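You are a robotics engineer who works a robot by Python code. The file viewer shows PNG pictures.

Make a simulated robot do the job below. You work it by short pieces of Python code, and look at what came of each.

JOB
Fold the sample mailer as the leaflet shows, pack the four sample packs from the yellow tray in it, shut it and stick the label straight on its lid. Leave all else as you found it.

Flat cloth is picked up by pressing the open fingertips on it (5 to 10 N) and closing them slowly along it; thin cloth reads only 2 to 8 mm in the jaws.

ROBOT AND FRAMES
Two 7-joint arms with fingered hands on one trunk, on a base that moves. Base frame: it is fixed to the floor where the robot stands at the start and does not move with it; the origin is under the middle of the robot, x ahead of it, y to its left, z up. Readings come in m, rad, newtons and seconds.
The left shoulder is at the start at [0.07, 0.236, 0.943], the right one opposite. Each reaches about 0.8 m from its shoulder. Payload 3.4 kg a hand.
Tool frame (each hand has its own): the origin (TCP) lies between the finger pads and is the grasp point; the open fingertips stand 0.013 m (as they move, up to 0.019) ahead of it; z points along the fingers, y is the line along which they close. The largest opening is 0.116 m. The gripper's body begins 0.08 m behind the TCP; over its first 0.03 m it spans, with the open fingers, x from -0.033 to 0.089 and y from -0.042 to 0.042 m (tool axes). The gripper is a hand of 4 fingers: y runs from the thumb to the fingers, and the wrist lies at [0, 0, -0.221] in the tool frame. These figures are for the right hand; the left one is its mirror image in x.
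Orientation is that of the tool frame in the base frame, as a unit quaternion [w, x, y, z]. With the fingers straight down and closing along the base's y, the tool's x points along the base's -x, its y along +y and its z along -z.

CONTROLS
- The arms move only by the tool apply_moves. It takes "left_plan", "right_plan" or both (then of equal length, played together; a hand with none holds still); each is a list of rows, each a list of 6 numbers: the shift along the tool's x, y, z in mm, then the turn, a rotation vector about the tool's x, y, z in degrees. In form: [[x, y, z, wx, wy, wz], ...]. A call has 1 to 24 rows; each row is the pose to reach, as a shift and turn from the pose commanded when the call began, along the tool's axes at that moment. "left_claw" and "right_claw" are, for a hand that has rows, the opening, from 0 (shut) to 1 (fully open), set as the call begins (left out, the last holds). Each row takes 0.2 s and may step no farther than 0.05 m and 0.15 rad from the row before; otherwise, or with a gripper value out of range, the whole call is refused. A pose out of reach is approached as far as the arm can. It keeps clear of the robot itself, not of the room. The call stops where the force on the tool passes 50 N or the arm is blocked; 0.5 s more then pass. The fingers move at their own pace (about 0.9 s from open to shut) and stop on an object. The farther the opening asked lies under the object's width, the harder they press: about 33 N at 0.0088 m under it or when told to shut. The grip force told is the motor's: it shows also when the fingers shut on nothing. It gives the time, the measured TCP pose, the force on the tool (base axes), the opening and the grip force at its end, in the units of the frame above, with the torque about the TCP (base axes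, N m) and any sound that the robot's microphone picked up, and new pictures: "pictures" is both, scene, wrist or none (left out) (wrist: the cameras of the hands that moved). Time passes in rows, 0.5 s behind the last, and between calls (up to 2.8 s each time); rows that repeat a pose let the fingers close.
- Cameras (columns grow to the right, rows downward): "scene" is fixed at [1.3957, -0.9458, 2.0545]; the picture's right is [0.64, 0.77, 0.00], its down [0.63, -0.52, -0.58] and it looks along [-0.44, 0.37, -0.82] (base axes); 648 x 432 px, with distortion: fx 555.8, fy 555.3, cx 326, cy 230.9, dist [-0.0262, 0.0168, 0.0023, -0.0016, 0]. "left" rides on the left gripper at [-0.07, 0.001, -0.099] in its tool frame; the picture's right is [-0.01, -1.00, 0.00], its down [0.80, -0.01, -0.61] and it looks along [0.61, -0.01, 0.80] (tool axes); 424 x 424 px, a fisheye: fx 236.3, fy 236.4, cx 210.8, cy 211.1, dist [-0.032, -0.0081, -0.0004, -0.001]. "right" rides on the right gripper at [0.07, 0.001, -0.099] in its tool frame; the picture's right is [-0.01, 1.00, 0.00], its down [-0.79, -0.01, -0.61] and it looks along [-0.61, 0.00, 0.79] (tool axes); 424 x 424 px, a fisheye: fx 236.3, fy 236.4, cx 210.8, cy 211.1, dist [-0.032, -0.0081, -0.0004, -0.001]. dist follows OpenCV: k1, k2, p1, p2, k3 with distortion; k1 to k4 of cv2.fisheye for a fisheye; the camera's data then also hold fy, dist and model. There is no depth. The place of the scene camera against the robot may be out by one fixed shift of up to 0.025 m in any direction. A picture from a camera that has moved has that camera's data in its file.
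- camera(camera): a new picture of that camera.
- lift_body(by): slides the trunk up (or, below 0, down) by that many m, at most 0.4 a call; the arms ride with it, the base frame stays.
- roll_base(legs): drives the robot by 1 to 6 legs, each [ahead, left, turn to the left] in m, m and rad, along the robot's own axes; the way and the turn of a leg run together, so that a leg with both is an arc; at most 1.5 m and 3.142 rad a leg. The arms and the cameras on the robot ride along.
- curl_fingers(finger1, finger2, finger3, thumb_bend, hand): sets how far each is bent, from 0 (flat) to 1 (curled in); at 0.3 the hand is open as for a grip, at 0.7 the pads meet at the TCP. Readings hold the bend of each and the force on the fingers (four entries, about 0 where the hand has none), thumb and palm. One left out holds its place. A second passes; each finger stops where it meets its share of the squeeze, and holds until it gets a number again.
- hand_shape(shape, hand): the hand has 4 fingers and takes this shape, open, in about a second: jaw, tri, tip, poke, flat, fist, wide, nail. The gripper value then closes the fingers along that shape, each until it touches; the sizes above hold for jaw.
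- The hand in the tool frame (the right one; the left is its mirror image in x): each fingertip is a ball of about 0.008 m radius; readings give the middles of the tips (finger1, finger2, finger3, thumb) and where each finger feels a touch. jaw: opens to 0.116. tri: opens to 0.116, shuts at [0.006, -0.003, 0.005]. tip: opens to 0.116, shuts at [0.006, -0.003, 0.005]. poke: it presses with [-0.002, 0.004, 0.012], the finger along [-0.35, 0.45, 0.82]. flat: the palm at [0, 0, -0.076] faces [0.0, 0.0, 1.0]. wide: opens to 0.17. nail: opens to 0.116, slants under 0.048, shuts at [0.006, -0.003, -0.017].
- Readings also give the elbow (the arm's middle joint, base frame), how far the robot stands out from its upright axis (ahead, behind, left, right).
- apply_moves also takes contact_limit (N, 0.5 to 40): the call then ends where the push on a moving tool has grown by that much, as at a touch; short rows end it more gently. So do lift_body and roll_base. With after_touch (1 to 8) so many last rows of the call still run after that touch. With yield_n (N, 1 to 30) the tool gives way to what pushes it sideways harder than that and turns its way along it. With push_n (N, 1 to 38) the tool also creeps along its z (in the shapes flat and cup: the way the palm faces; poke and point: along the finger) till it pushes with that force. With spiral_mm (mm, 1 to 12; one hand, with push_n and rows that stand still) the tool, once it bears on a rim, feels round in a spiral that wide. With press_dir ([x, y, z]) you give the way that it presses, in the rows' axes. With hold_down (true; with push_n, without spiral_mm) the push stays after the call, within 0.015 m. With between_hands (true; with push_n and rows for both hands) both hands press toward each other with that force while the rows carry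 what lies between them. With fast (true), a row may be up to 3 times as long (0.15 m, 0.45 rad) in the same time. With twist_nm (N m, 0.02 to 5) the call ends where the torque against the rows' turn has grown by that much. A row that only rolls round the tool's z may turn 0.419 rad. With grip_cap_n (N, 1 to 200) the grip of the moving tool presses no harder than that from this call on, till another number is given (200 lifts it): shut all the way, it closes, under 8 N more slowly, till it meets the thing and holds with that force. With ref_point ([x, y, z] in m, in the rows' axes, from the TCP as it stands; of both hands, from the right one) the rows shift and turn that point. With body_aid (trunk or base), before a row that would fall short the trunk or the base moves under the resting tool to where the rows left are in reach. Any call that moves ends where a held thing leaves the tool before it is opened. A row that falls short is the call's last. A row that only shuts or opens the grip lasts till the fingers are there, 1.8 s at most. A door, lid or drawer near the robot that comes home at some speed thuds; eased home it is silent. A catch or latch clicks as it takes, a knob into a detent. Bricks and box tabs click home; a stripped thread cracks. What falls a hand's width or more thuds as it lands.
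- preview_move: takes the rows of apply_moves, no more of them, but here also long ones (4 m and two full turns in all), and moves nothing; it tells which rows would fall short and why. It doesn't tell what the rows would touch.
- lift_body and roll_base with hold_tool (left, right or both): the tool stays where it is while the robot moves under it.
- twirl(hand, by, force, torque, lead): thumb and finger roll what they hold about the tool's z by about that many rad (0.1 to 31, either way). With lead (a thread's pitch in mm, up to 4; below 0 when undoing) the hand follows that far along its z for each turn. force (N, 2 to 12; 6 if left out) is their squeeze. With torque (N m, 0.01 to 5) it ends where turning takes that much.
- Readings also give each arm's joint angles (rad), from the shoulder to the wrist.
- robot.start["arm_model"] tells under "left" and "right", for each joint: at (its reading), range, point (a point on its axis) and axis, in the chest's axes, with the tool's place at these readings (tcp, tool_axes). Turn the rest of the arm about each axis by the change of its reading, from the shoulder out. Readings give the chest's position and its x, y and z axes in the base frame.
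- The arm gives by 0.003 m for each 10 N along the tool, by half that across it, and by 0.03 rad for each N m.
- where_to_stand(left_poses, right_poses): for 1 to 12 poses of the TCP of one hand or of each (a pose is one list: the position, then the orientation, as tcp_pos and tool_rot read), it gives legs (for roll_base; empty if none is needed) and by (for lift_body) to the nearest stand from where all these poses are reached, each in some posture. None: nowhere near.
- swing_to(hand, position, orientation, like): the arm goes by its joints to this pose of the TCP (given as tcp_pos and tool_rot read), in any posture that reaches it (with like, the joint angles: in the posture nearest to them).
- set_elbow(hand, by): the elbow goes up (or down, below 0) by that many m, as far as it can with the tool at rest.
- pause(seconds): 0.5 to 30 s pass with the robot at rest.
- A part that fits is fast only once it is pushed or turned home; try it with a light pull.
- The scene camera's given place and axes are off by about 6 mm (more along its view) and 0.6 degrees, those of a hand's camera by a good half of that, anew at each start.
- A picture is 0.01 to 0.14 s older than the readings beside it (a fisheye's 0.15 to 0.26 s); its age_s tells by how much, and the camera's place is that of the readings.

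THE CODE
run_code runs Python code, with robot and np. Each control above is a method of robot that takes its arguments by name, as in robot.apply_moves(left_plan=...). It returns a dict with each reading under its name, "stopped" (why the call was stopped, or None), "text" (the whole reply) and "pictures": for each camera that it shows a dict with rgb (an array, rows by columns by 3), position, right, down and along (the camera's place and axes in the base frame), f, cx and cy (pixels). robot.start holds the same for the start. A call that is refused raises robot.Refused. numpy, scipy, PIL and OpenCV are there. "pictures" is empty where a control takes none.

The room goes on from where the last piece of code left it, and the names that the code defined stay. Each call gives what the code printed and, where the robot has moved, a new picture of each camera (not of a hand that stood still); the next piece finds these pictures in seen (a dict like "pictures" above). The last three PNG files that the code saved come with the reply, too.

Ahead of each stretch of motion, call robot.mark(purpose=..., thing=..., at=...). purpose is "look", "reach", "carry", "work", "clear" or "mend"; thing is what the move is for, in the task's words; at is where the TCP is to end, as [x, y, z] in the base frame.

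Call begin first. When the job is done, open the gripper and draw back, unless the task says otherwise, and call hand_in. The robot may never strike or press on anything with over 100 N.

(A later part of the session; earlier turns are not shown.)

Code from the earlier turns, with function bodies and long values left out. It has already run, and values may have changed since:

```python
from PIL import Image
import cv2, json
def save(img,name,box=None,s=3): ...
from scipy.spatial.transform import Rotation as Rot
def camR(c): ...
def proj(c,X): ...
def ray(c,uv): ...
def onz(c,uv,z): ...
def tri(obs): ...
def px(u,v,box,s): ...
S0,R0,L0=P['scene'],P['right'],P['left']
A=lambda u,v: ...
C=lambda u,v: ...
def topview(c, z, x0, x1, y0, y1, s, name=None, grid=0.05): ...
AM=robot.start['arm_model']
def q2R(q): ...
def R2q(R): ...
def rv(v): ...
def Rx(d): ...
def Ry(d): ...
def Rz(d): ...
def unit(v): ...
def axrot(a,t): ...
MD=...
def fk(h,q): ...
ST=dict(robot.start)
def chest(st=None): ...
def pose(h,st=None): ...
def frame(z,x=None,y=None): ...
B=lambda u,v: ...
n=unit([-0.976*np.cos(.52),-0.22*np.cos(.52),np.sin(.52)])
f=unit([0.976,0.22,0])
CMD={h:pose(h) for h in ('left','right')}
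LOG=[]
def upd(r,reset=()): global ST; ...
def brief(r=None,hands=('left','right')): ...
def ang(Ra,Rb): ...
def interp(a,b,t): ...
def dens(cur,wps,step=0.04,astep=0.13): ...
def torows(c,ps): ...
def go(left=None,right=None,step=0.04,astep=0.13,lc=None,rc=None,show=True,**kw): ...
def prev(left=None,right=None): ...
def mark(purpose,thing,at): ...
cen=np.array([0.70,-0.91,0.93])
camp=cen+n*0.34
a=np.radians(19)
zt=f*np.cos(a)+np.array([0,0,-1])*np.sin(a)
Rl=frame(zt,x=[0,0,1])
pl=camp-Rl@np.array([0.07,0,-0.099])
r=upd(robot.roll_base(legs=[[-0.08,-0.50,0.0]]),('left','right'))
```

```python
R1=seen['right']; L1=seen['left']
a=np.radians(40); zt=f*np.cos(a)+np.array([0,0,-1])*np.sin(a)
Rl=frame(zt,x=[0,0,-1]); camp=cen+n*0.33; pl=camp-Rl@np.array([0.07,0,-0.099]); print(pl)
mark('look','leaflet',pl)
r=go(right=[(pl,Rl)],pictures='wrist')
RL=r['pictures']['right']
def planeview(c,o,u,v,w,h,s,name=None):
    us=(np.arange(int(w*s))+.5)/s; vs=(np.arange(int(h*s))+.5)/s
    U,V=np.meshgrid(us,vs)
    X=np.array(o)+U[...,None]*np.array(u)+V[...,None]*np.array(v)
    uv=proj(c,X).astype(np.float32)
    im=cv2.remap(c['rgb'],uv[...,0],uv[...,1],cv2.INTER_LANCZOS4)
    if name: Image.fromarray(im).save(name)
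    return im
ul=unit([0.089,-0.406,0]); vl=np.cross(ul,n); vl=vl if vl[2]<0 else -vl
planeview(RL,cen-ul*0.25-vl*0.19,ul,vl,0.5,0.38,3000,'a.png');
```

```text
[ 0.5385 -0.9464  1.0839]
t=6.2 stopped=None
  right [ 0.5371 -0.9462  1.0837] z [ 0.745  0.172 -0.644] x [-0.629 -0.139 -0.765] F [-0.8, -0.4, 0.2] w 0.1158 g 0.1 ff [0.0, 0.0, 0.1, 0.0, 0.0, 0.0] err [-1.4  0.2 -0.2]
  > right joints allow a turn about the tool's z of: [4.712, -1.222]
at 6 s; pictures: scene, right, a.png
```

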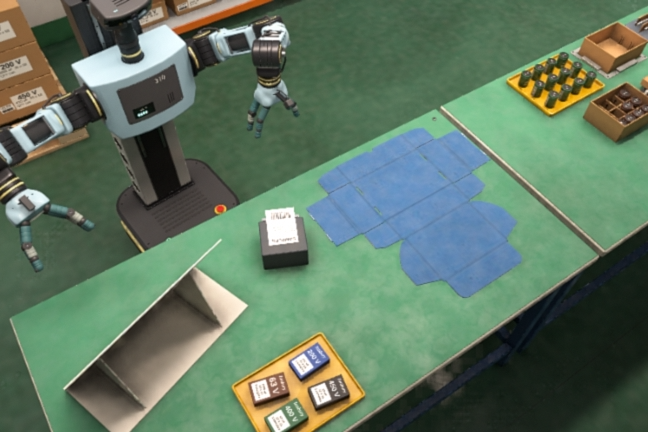

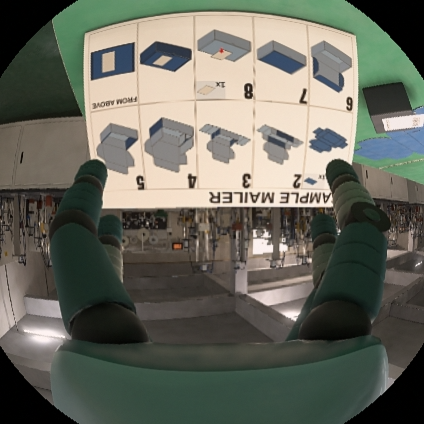

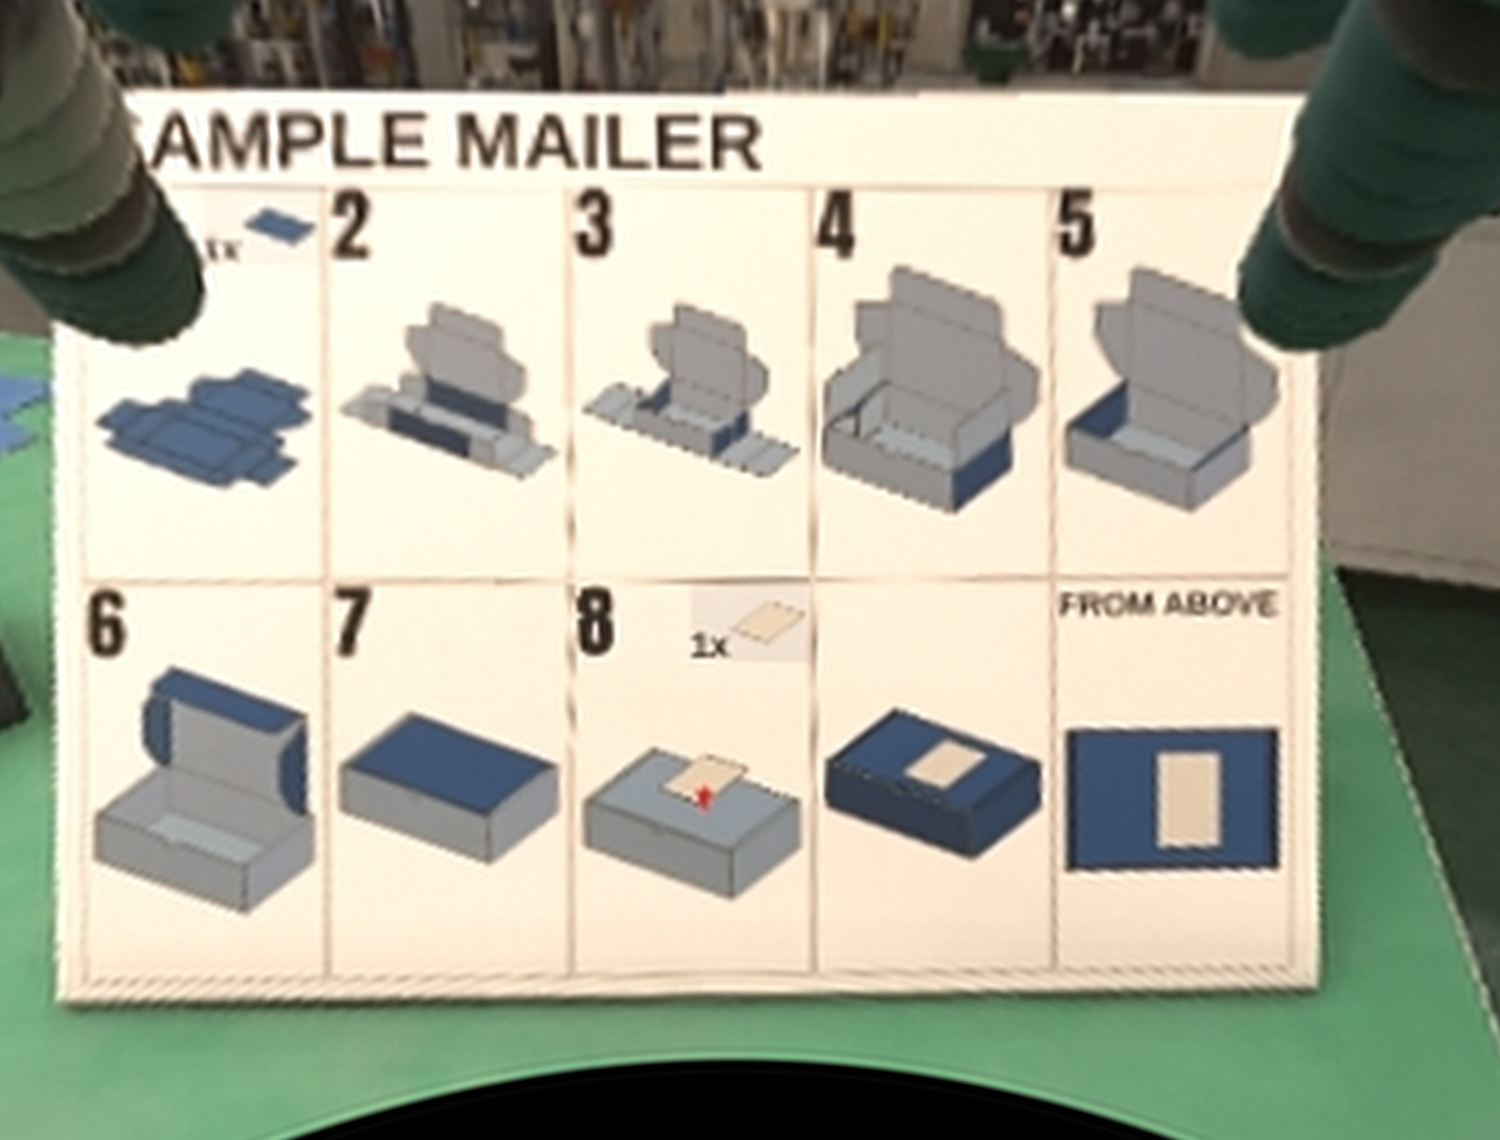

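```python
def shot(cam,n=1):
    cs=[robot.camera(camera=cam)['pictures'][cam] for i in range(n)]
    c=dict(cs[0]); c['rgb']=np.mean([x['rgb'].astype(float) for x in cs],0).round().astype(np.uint8); return c
RL=shot('right',4)
o=cen-ul*0.25-vl*0.19
planeview(RL,o+ul*0.10+vl*0.06,ul,vl,0.34,0.13,4500,'a.png')
planeview(RL,o+ul*0.02+vl*0.19,ul,vl,0.26,0.13,6000,'b.png')
planeview(RL,o+ul*0.26+vl*0.19,ul,vl,0.18,0.13,8000,'c.png');
```

```text
at 6 s; pictures: a.png, b.png, c.png
```

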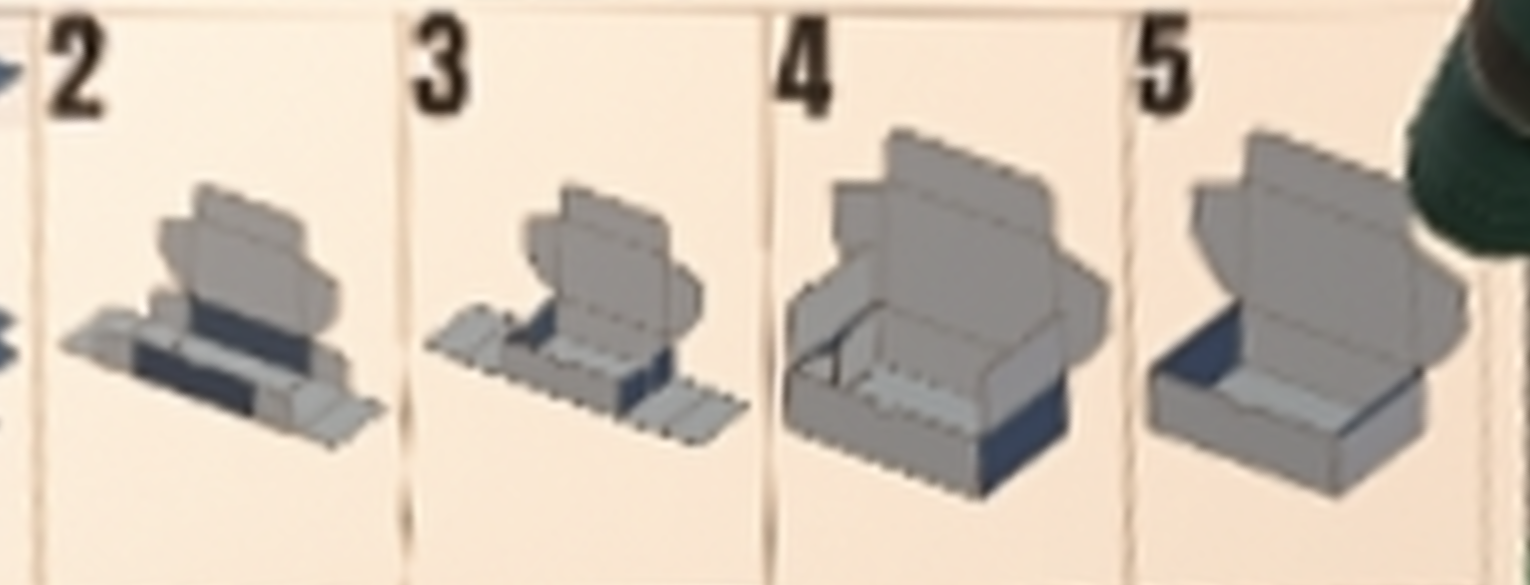

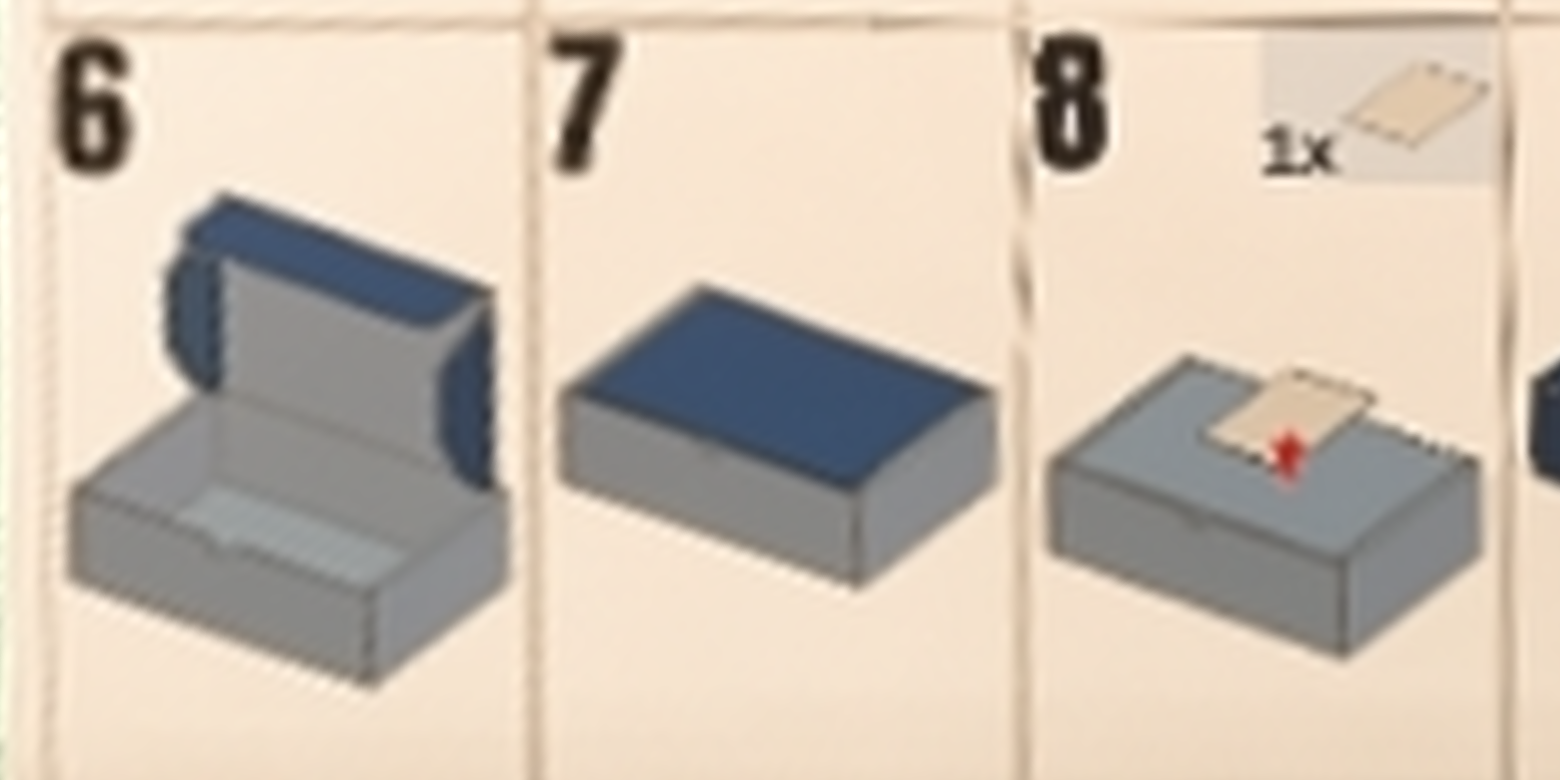

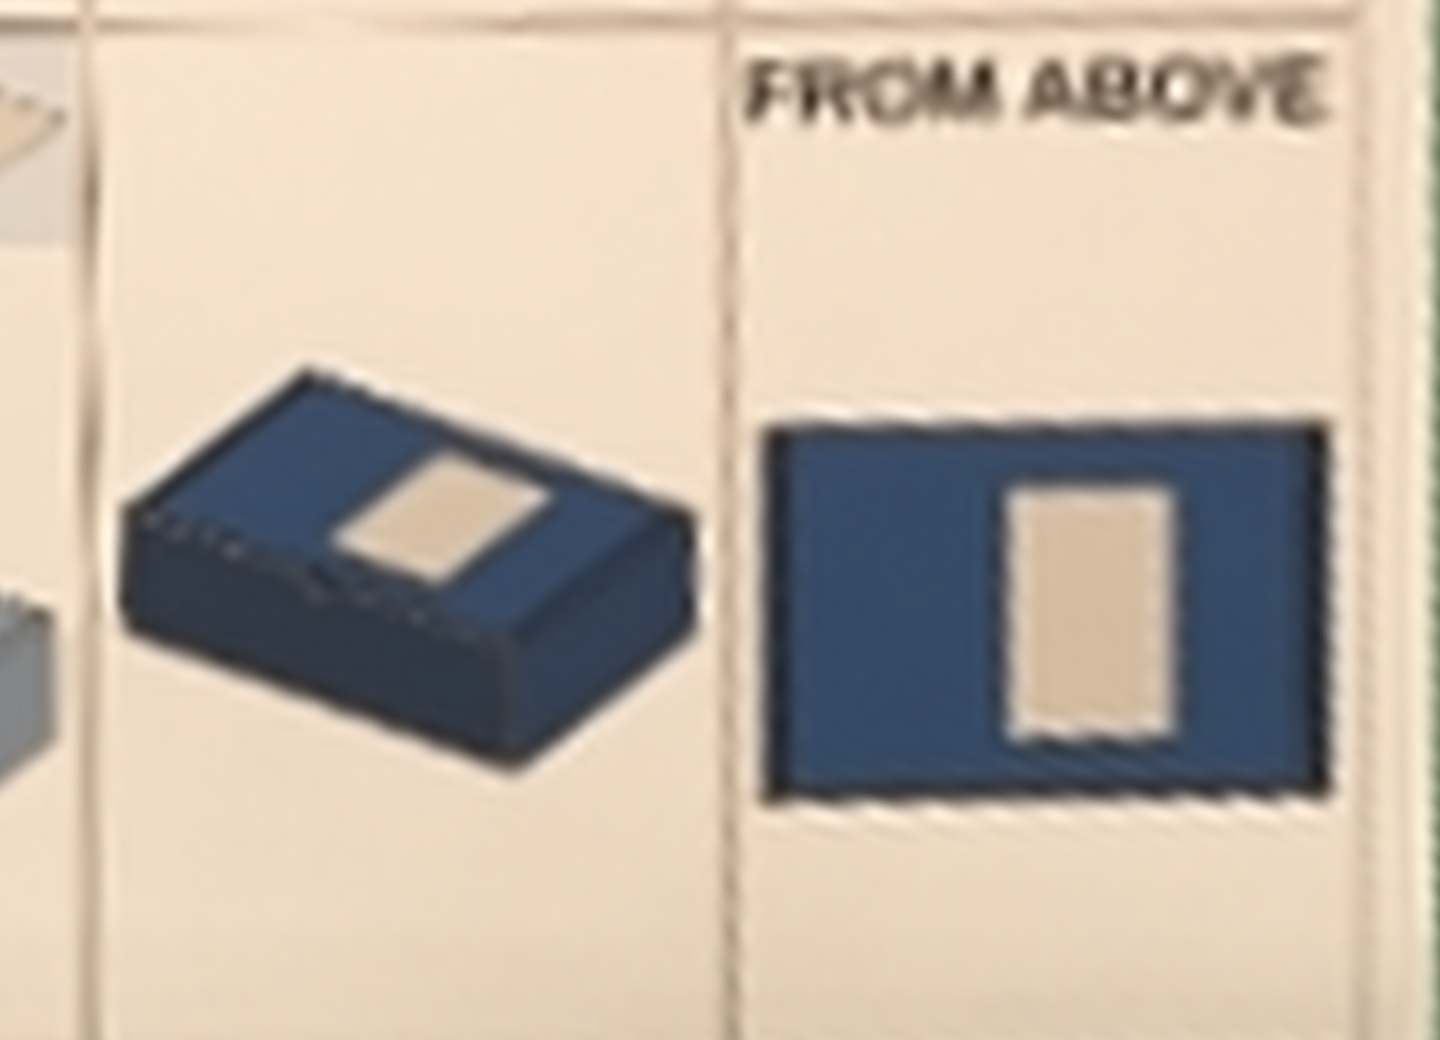

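```python
def ik(h,p,R,q0,cp=None,cR=None,w=0.02):
    if cp is None: cp,cR=chest()
    pt=cR.T@(np.array(p)-cp); Rt=cR.T@R; rng=MD[h]['rng']; q=np.clip(np.array(q0,float),rng[:,0]+1e-3,rng[:,1]-1e-3)
    mid=rng.mean(1); half=(rng[:,1]-rng[:,0])/2
    for it in range(80):
        pp,RR,pts,axs=fk(h,q)
        e=np.r_[pt-pp,0.3*Rot.from_matrix(Rt@RR.T).as_rotvec()]
        J=np.vstack([np.cross(axs,pp-pts).T,0.3*axs.T])
        s=(q-mid)/half
        Wi=1/(1+ (np.abs(s)**8)*5)
        JW=J*Wi; Ji=JW.T@np.linalg.inv(JW@J.T+1e-4*np.eye(6))
        dq=Ji@e+(np.eye(7)-Ji@J)@(-0.15*s**5)*(it<60)
        m=np.abs(dq).max()
        if m>0.3: dq*=0.3/m
        q=np.clip(q+dq,rng[:,0],rng[:,1])
        if m<2e-4: break
    pp,RR,pts,axs=fk(h,q)
    return q,np.linalg.norm(pt-pp),ang(RR,Rt),np.minimum(q-rng[:,0],rng[:,1]-q).min(),pts@cR.T+cp
qr=np.array(robot.start['right_joint angles'])
tests={'hold':([0,-0.05,0.01],frame([0,0,-1],x=[-1,0,0])),
'hold tilt':([0,-0.03,0.01],frame([0.2,0.5,-1],x=[-1,0,0])),
'side':([0,-0.28,0.02],frame([0,1,-1],y=[0,1,1])),
'side2':([0,-0.13,0.06],frame([0,1,-0.3],x=[0,0,1])),
'lid':([0.30,-0.13,0.01],frame([0,0.5,-1],x=[-1,0,0])),
'lidtop':([0.10,-0.05,0.30],frame([0.5,0.5,-0.5],x=[-1,0,0])),
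'front':([-0.15,-0.05,0.0],frame([0.5,1,-0.1],x=[0,0,1])),
'hi':([0,-0.1,0.2],frame([0,0,-1],x=[-1,0,0]))}
for d in (0.42,0.50):
  for hz in (0.25,0.33,0.41,0.49):
    cp=np.array([-d,0,hz]); out=[]
    for k,(p,R) in tests.items():
        q,e,a,m,pts=ik('right',p,R,qr,cp,np.eye(3)); out.append('%s:%s'%(k,'%.2f'%m if e<0.003 and a<0.02 else 'X%.0f'%(e*1000)))
    print(d,hz,out)
```

```text
0.42 0.25 ['hold:0.55', 'hold tilt:0.40', 'side:0.62', 'side2:0.64', 'lid:X63', 'lidtop:0.57', 'front:X185', 'hi:0.36']
0.42 0.33 ['hold:0.59', 'hold tilt:0.49', 'side:0.71', 'side2:0.70', 'lid:X68', 'lidtop:0.44', 'front:0.36', 'hi:0.45']
0.42 0.41 ['hold:0.64', 'hold tilt:0.65', 'side:0.84', 'side2:0.68', 'lid:X94', 'lidtop:0.38', 'front:0.47', 'hi:0.52']
0.42 0.49 ['hold:0.71', 'hold tilt:0.88', 'side:0.80', 'side2:0.64', 'lid:X125', 'lidtop:0.40', 'front:0.51', 'hi:0.57']
0.5 0.25 ['hold:0.53', 'hold tilt:0.74', 'side:0.55', 'side2:0.60', 'lid:X132', 'lidtop:0.88', 'front:0.24', 'hi:0.33']
0.5 0.33 ['hold:0.59', 'hold tilt:0.83', 'side:0.61', 'side2:0.60', 'lid:X144', 'lidtop:0.79', 'front:0.51', 'hi:0.43']
0.5 0.41 ['hold:0.65', 'hold tilt:0.96', 'side:0.64', 'side2:0.58', 'lid:X158', 'lidtop:0.74', 'front:0.64', 'hi:0.50']
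0.5 0.49 ['hold:0.56', 'hold tilt:0.84', 'side:0.51', 'side2:0.36', 'lid:X197', 'lidtop:0.76', 'front:0.50', 'hi:0.56']
at 6 s; pictures: none, as the robot has not moved
```

```python
def leg_to(x,y,hd):
    x0,y0,h0=ST['robot x, y, heading']; t=hd-h0
    d=np.array([x-x0,y-y0]); a=h0+t/2
    l=np.array([[np.cos(a),np.sin(a)],[-np.sin(a),np.cos(a)]])@d/np.sinc(t/2/np.pi)
    return [float(l[0]),float(l[1]),float(t)]
mark('reach','sample mailer',[0.73,0.10,1.24])
r=upd(robot.lift_body(by=0.25),('left','right'))
r=upd(robot.roll_base(legs=[leg_to(0.205,-0.027,-0.093)]),('left','right')); brief(r); print(r['robot x, y, heading'],r['chest position'],r['left_joint angles'],r['right_joint angles'])
```

```text
t=13.5 stopped=None
  left [0.7245 0.1301 1.2375] z [-0.004  0.    -1.   ] x [-0.997  0.074  0.004] F [-0.1, -0.4, -0.6] w 0.1158 g 0.0 ff [0.1, 0.0, 0.0, 0.0, 0.0, 0.0] err [0. 0. 0.]
  right [ 0.7906 -0.5046  1.3331] z [ 0.755  0.118 -0.645] x [-0.637 -0.097 -0.764] F [0.5, 0.1, -0.2] w 0.1158 g 0.0 ff [0.1, 0.0, 0.0, 0.0, 0.1, 0.1] err [0. 0. 0.]
[0.2007, -0.0111, -0.065] [0.2041, -0.0152, 1.1906] [2.1, 0.492, -1.531, 1.134, 1.895, -2.021, 2.297] [2.166, 0.977, -1.484, 0.949, 1.703, -1.382, -1.778]
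at 14 s; pictures: scene, right, left
```

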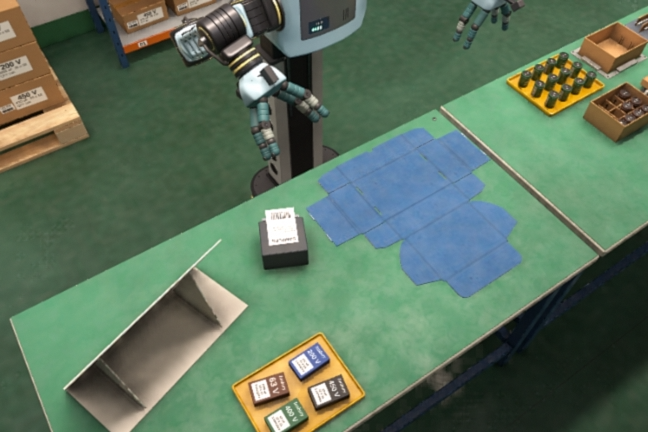

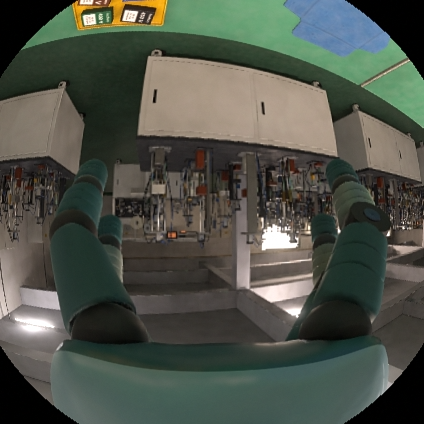

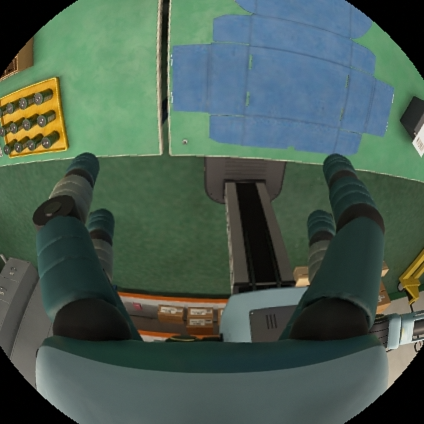

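```python
L2=seen['left']; R2=seen['right']
topview(L2,0.80,0.45,1.05,-0.55,0.3,1600,'a.png')
topview(L0,0.80,0.45,0.75,-0.15,0.3,3000,'b.png');
```

```text
at 14 s; pictures: a.png, b.png
```

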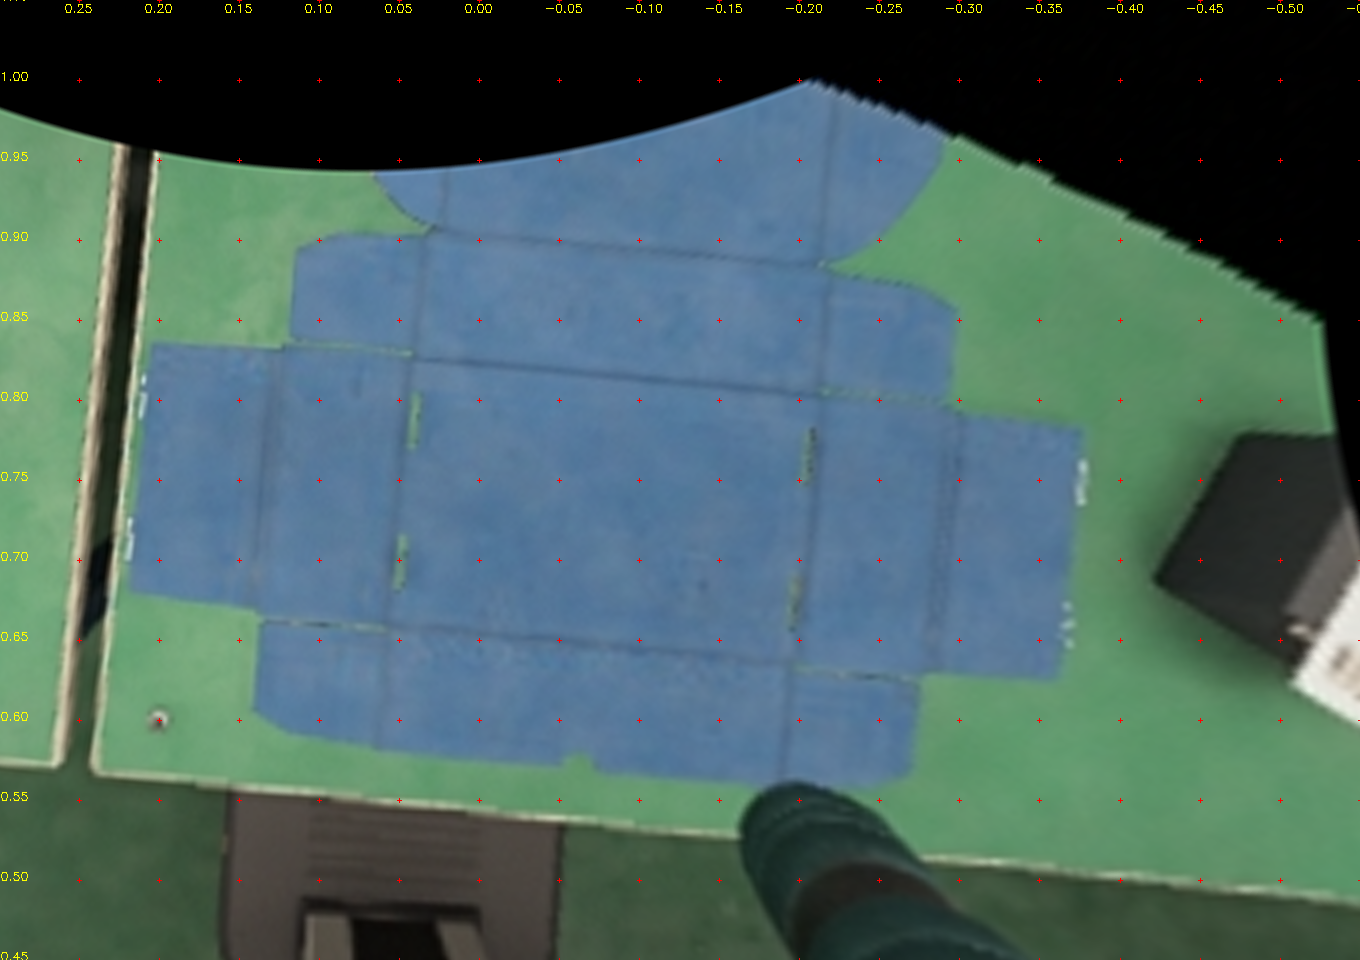

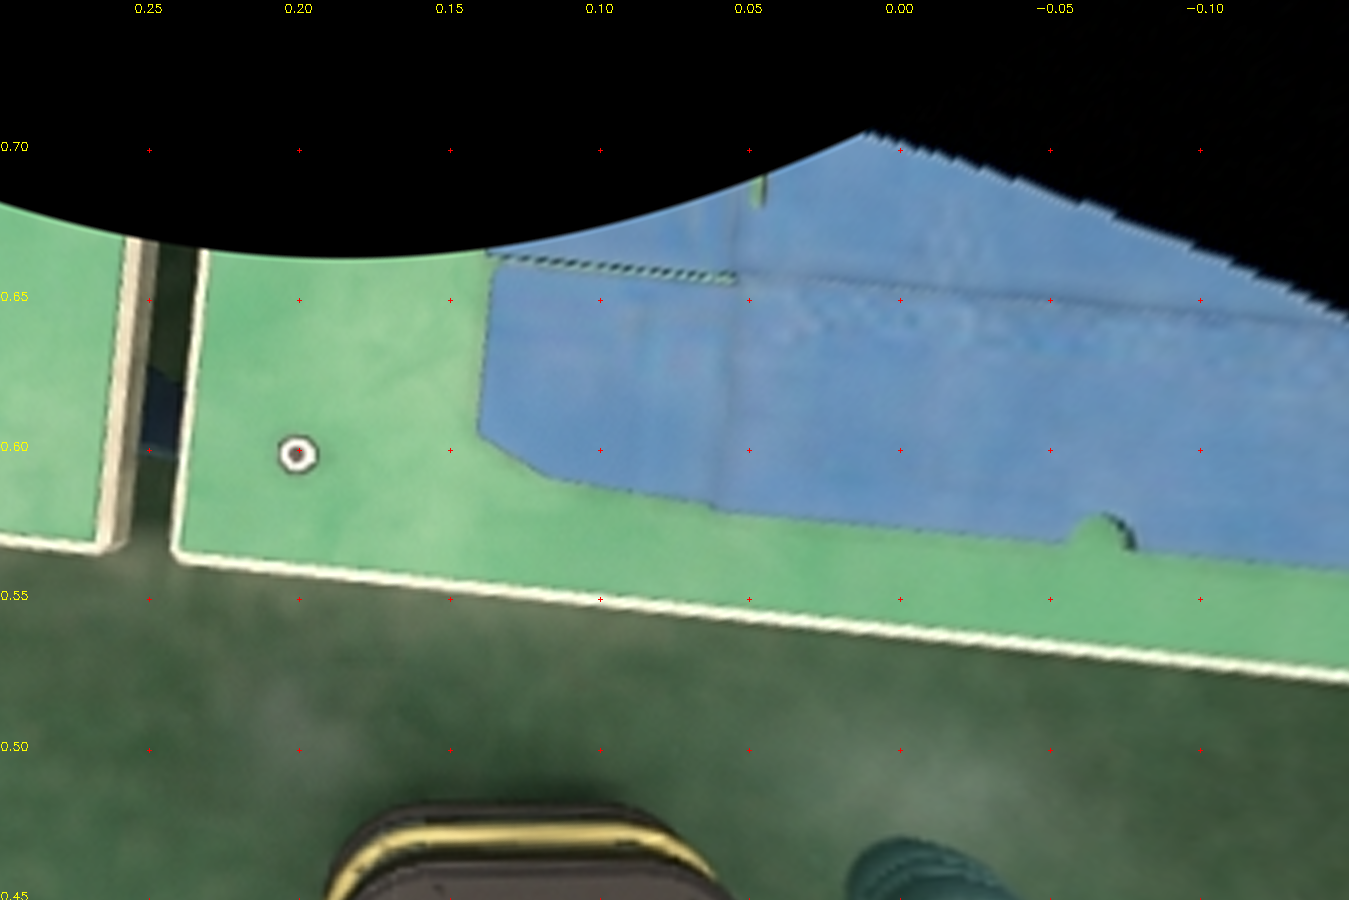

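```python
ZT=0.800
BOX=dict(c=np.array([0.7315,-0.078,ZT]),yaw=-5.2)
def BR(): return Rz(BOX['yaw'])
def bp(p): return BOX['c']+BR()@np.array(p,float)
def bP(p,R): return (bp(p),BR()@R)
def ib(p): return BR().T@(np.array(p)-BOX['c'])
def tips(h,st=None):
    st=st or ST; p,R=pose(h,st); return p+np.array(st[h+'_fingertips'])@R.T
RLh=frame([0,-1,-1],x=[0,1,-1])
RRn=frame([0,0,-1],x=[0,1,0])
Lw=[bP([0,0.08,0.08],RLh)]; Rw=[bP([-0.165,-0.08,0.08],RRn)]
prev(left=Lw,right=Rw)
for h,w in(('left',Lw),('right',Rw)):
    print(ik(h,*w[0],ST[h+'_joint angles'])[:4])
```

```text
every row is in reach
left fingertips at the last pose, as now bent (base frame): [[0.802, -0.021, 0.89], [0.804, 0.006, 0.863], [0.673, 0.017, 0.863], [0.67, -0.01, 0.89]]
right fingertips at the last pose, as now bent (base frame): [[0.627, -0.13, 0.875], [0.623, -0.168, 0.875], [0.492, -0.156, 0.875], [0.495, -0.118, 0.875]]
(array([ 0.9052,  0.5557, -1.0063,  1.3082,  1.6932, -1.1823,  0.4283]), np.float64(5.4686370194124714e-08), np.float64(1.9673416068938878e-07), np.float64(0.8248753973703888))
(array([ 1.4129,  0.7136, -1.7066,  2.1022,  1.3441, -1.4271,  1.4328]), np.float64(5.038950886047231e-08), np.float64(1.7184399812209446e-07), np.float64(0.4110324282662887))
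at 14 s; pictures: scene
```

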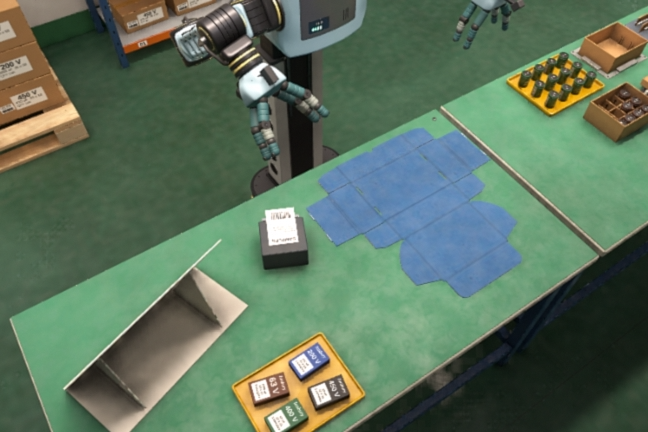

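```python
mark('reach','sample mailer',Rw[0][0])
r=upd(robot.hand_shape(shape='nail',hand='right'))
print(r['right_fingertips'],r['right_bend'])
r=go(left=Lw,right=Rw,lc=0.25,rc=0.25,step=0.045,astep=0.14,pictures='wrist')
for h in('left','right'): print(r[h+'_fingertips'],r[h+'_bend'],r[h+'_joint angles'],r[h+'_elbow'])
R3=r['pictures']['right']; L3=r['pictures']['left']
save(R3['rgb'],'a.png',None,3); save(L3['rgb'],'b.png',None,3)
```

```text
[[0.0188, 0.0661, 0.0051], [-0.0193, 0.0656, 0.0047], [-0.0191, -0.0664, 0.0053], [0.0181, -0.066, 0.0044]] [0.3, 0.3, 0.3, 0.3]
t=18.7 stopped=None
  left [0.7381 0.0008 0.879 ] z [-0.063 -0.706 -0.706] x [ 0.064  0.703 -0.708] F [-0.6, -0.6, -1.0] w 0.0282 g 0.1 ff [0.0, 0.0, 0.0, 0.0, 0.0, 0.1] err [-0.7 -0.9 -1. ]
  right [ 0.5562 -0.1443  0.8792] z [ 0.  0. -1.] x [0.086 0.996 0.   ] F [0.0, 1.0, 0.0] w 0.0293 g 0.0 ff [0.0, 0.0, 0.1, 0.0, 0.0, 0.0] err [-3.7 -1.6 -0.8]
  > left joints allow a turn about the tool's z of: [3.316, -2.967]
  > right joints allow a turn about the tool's z of: [1.571, -4.363]
[[-0.0194, 0.0235, 0.005], [0.019, 0.0226, 0.0045], [0.0199, -0.0226, 0.0051], [-0.0197, -0.0229, 0.0056]] [0.6, 0.6, 0.6, 0.6] [1.138, 0.635, -1.41, 1.311, 1.998, -0.981, 0.361] [0.5148, 0.3391, 1.1032]
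[[0.0189, 0.0216, -0.0177], [-0.0193, 0.0224, -0.0177], [-0.0187, -0.0217, -0.0174], [0.0186, -0.0228, -0.0174]] [0.64, 0.64, 0.64, 0.48] [1.531, 0.702, -1.847, 2.117, 1.382, -1.33, 1.461] [0.4665, -0.4243, 1.1791]
at 19 s; pictures: scene, right, left, a.png, b.png
```

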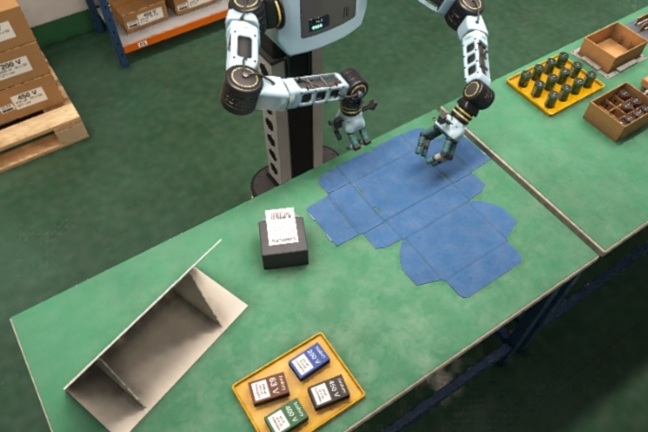

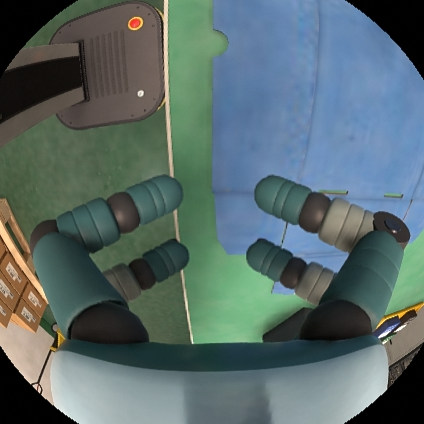

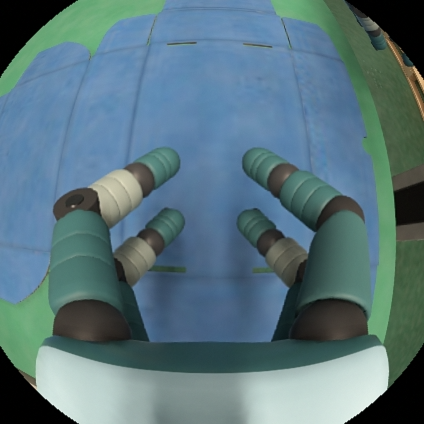

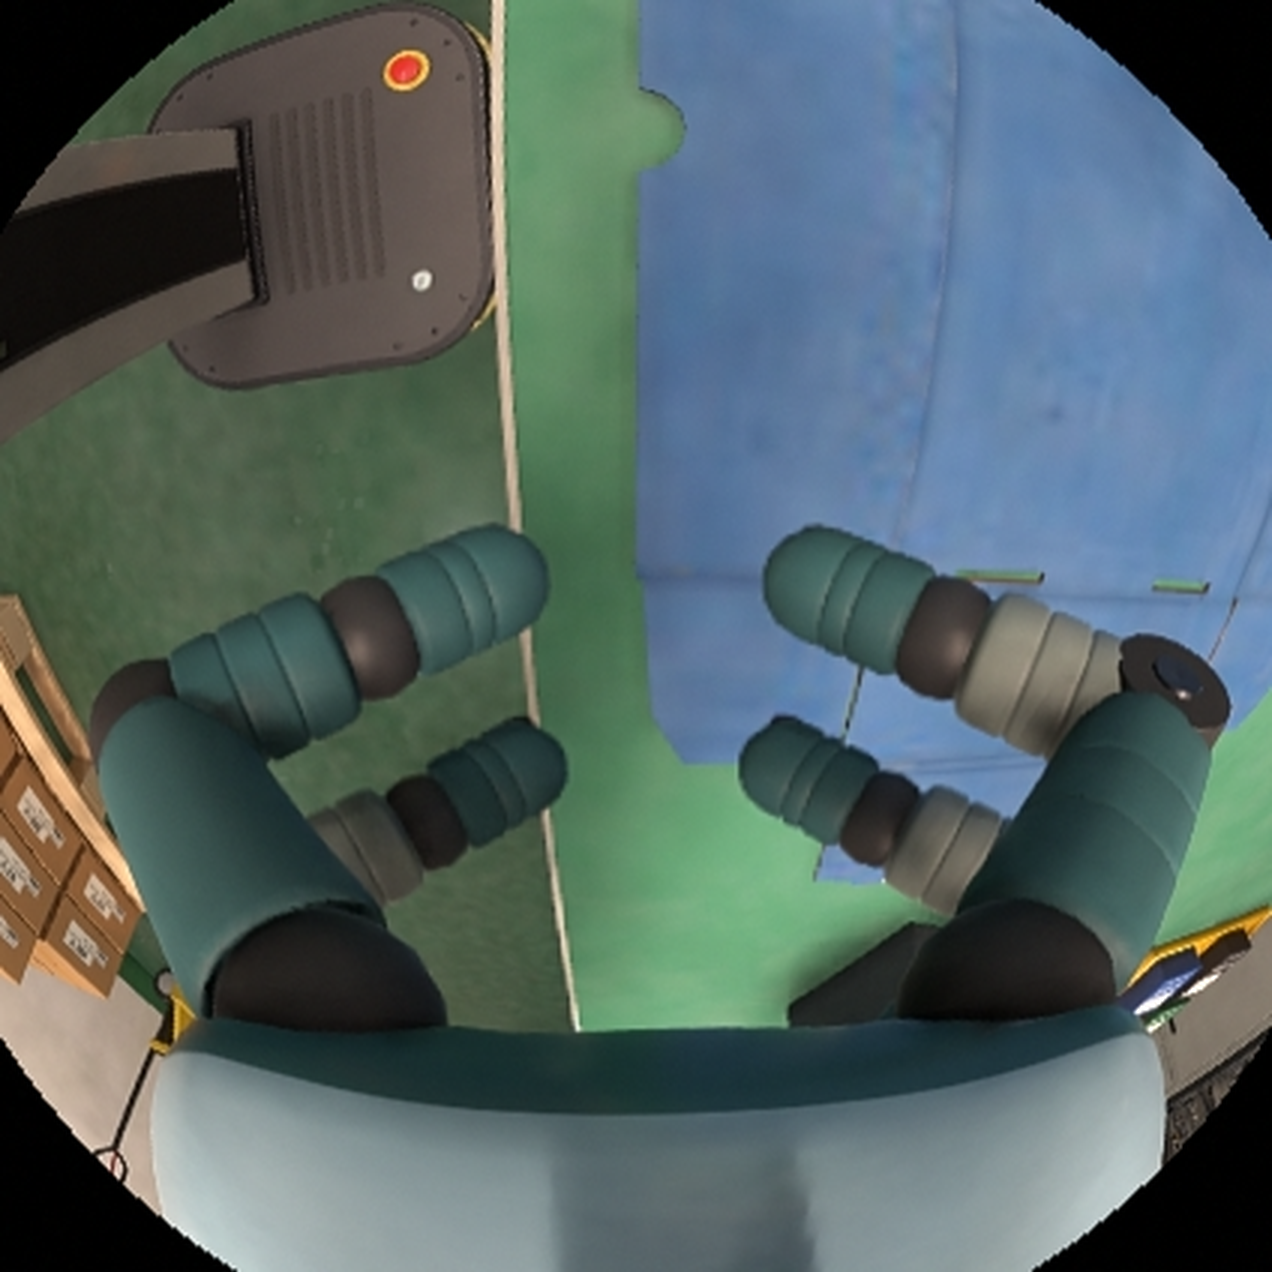

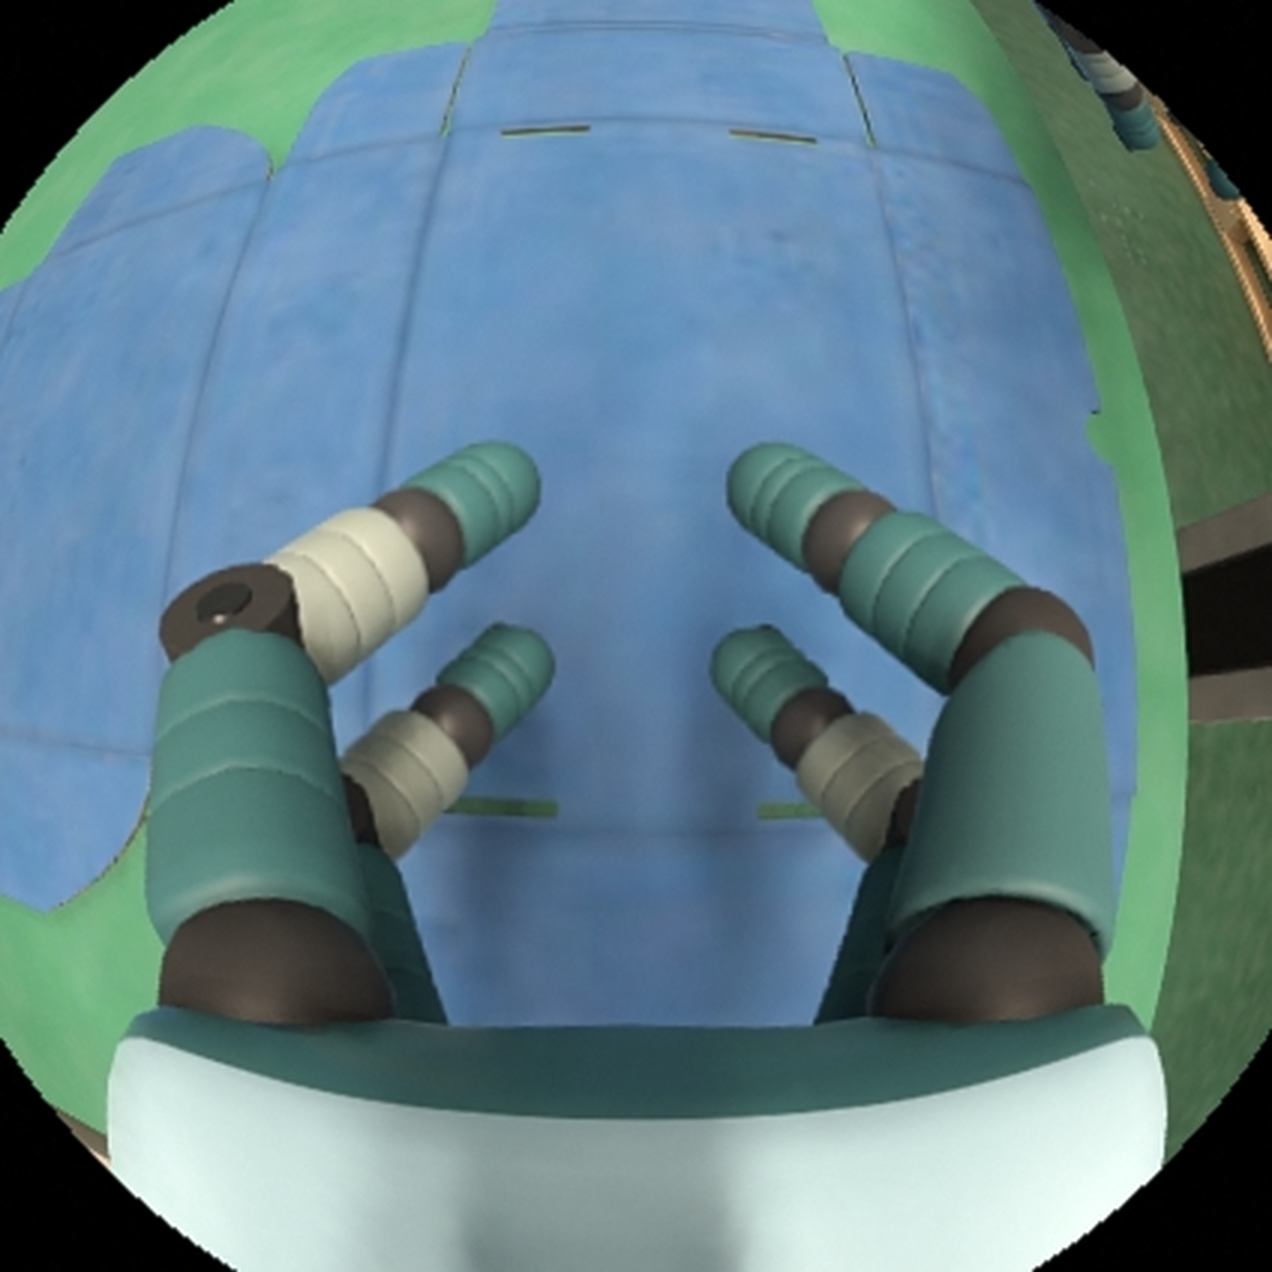

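```python
def toolpt(h,c,uv,xplane,st=None):
    p,R=pose(h,st); o=R.T@(np.array(c['position'])-p); d=R.T@ray(c,uv); t=(xplane-o[0])/d[0]; return o+d*t,t
for nm,uv,w in [('tip',(815,575),100),('dip',(945,637),122),('pip',(1175,690),120),('ttip',(497,575),100),('tdip',(372,637),122),('tpip',(150,720),120),('mcp',(1010,990),215)]:
    q,t=toolpt('right',R3,C(*uv),0.019); print(nm,q,'rad',round(t*w/3/236/2,4))
for nm,uv,w in [('tip',(495,487),90),('dip',(410,540),105),('pip',(230,625),135),('ttip',(773,487),90),('tdip',(855,540),105),('tpip',(1025,655),140),('mcp',(272,995),225)]:
    q,t=toolpt('left',L3,C(*uv),-0.019); print(nm,q,'rad',round(t*w/3/236/2,4))
def boxview(c,z,u0,u1,v0,v1,s,name=None,grid=0.02):
    H=int((u1-u0)*s); W=int((v1-v0)*s)
    us=u1-(np.arange(H)+.5)/s; vs=v1-(np.arange(W)+.5)/s
    U,V=np.meshgrid(us,vs,indexing='ij')
    X=BOX['c']+np.stack([U,V,np.full_like(U,z)],-1)@BR().T
    uv=proj(c,X).astype(np.float32)
    im=cv2.remap(c['rgb'],uv[...,0],uv[...,1],cv2.INTER_CUBIC).copy()
    if grid:
        for gx in np.arange(np.ceil(u0/grid)*grid,u1,grid):
            r=int((u1-gx)*s); cv2.putText(im,'%.0f'%(gx*1000),(0,r+4),0,0.4,(255,255,0),1)
            for gy in np.arange(np.ceil(v0/grid)*grid,v1,grid):
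                cc=int((v1-gy)*s); cv2.drawMarker(im,(cc,r),(255,0,0),cv2.MARKER_CROSS,5,1)
        for gy in np.arange(np.ceil(v0/grid)*grid,v1,grid):
            cc=int((v1-gy)*s); cv2.putText(im,'%.0f'%(gy*1000),(cc-12,12),0,0.4,(255,255,0),1)
    if name: Image.fromarray(im).save(name)
    return im
boxview(R3,0.001,-0.22,0.12,-0.32,0.08,3000,'a.png'); boxview(L3,0.001,-0.22,0.36,-0.32,0.22,2000,'b.png')
save(R3['rgb'],'c.png',(130,160,310,300),8)
```

```text
tip [ 0.019   0.0244 -0.0168] rad 0.007
dip [ 0.019   0.0391 -0.0311] rad 0.008
pip [ 0.019   0.0729 -0.0433] rad 0.0088
ttip [ 0.019  -0.0194 -0.0164] rad 0.0069
tdip [ 0.019  -0.0336 -0.0302] rad 0.0079
tpip [ 0.019  -0.0609 -0.047 ] rad 0.008
mcp [ 0.019   0.0305 -0.0786] rad 0.0095
tip [-0.019   0.0235  0.0083] rad 0.0076
dip [-0.019   0.0337 -0.0093] rad 0.008
pip [-0.019   0.0549 -0.0307] rad 0.0095
ttip [-0.019  -0.0232  0.0092] rad 0.0077
tdip [-0.019  -0.033  -0.0083] rad 0.0081
tpip [-0.019  -0.0499 -0.0359] rad 0.0094
mcp [-0.019   0.0292 -0.0798] rad 0.0096
at 19 s; pictures: a.png, b.png, c.png
```

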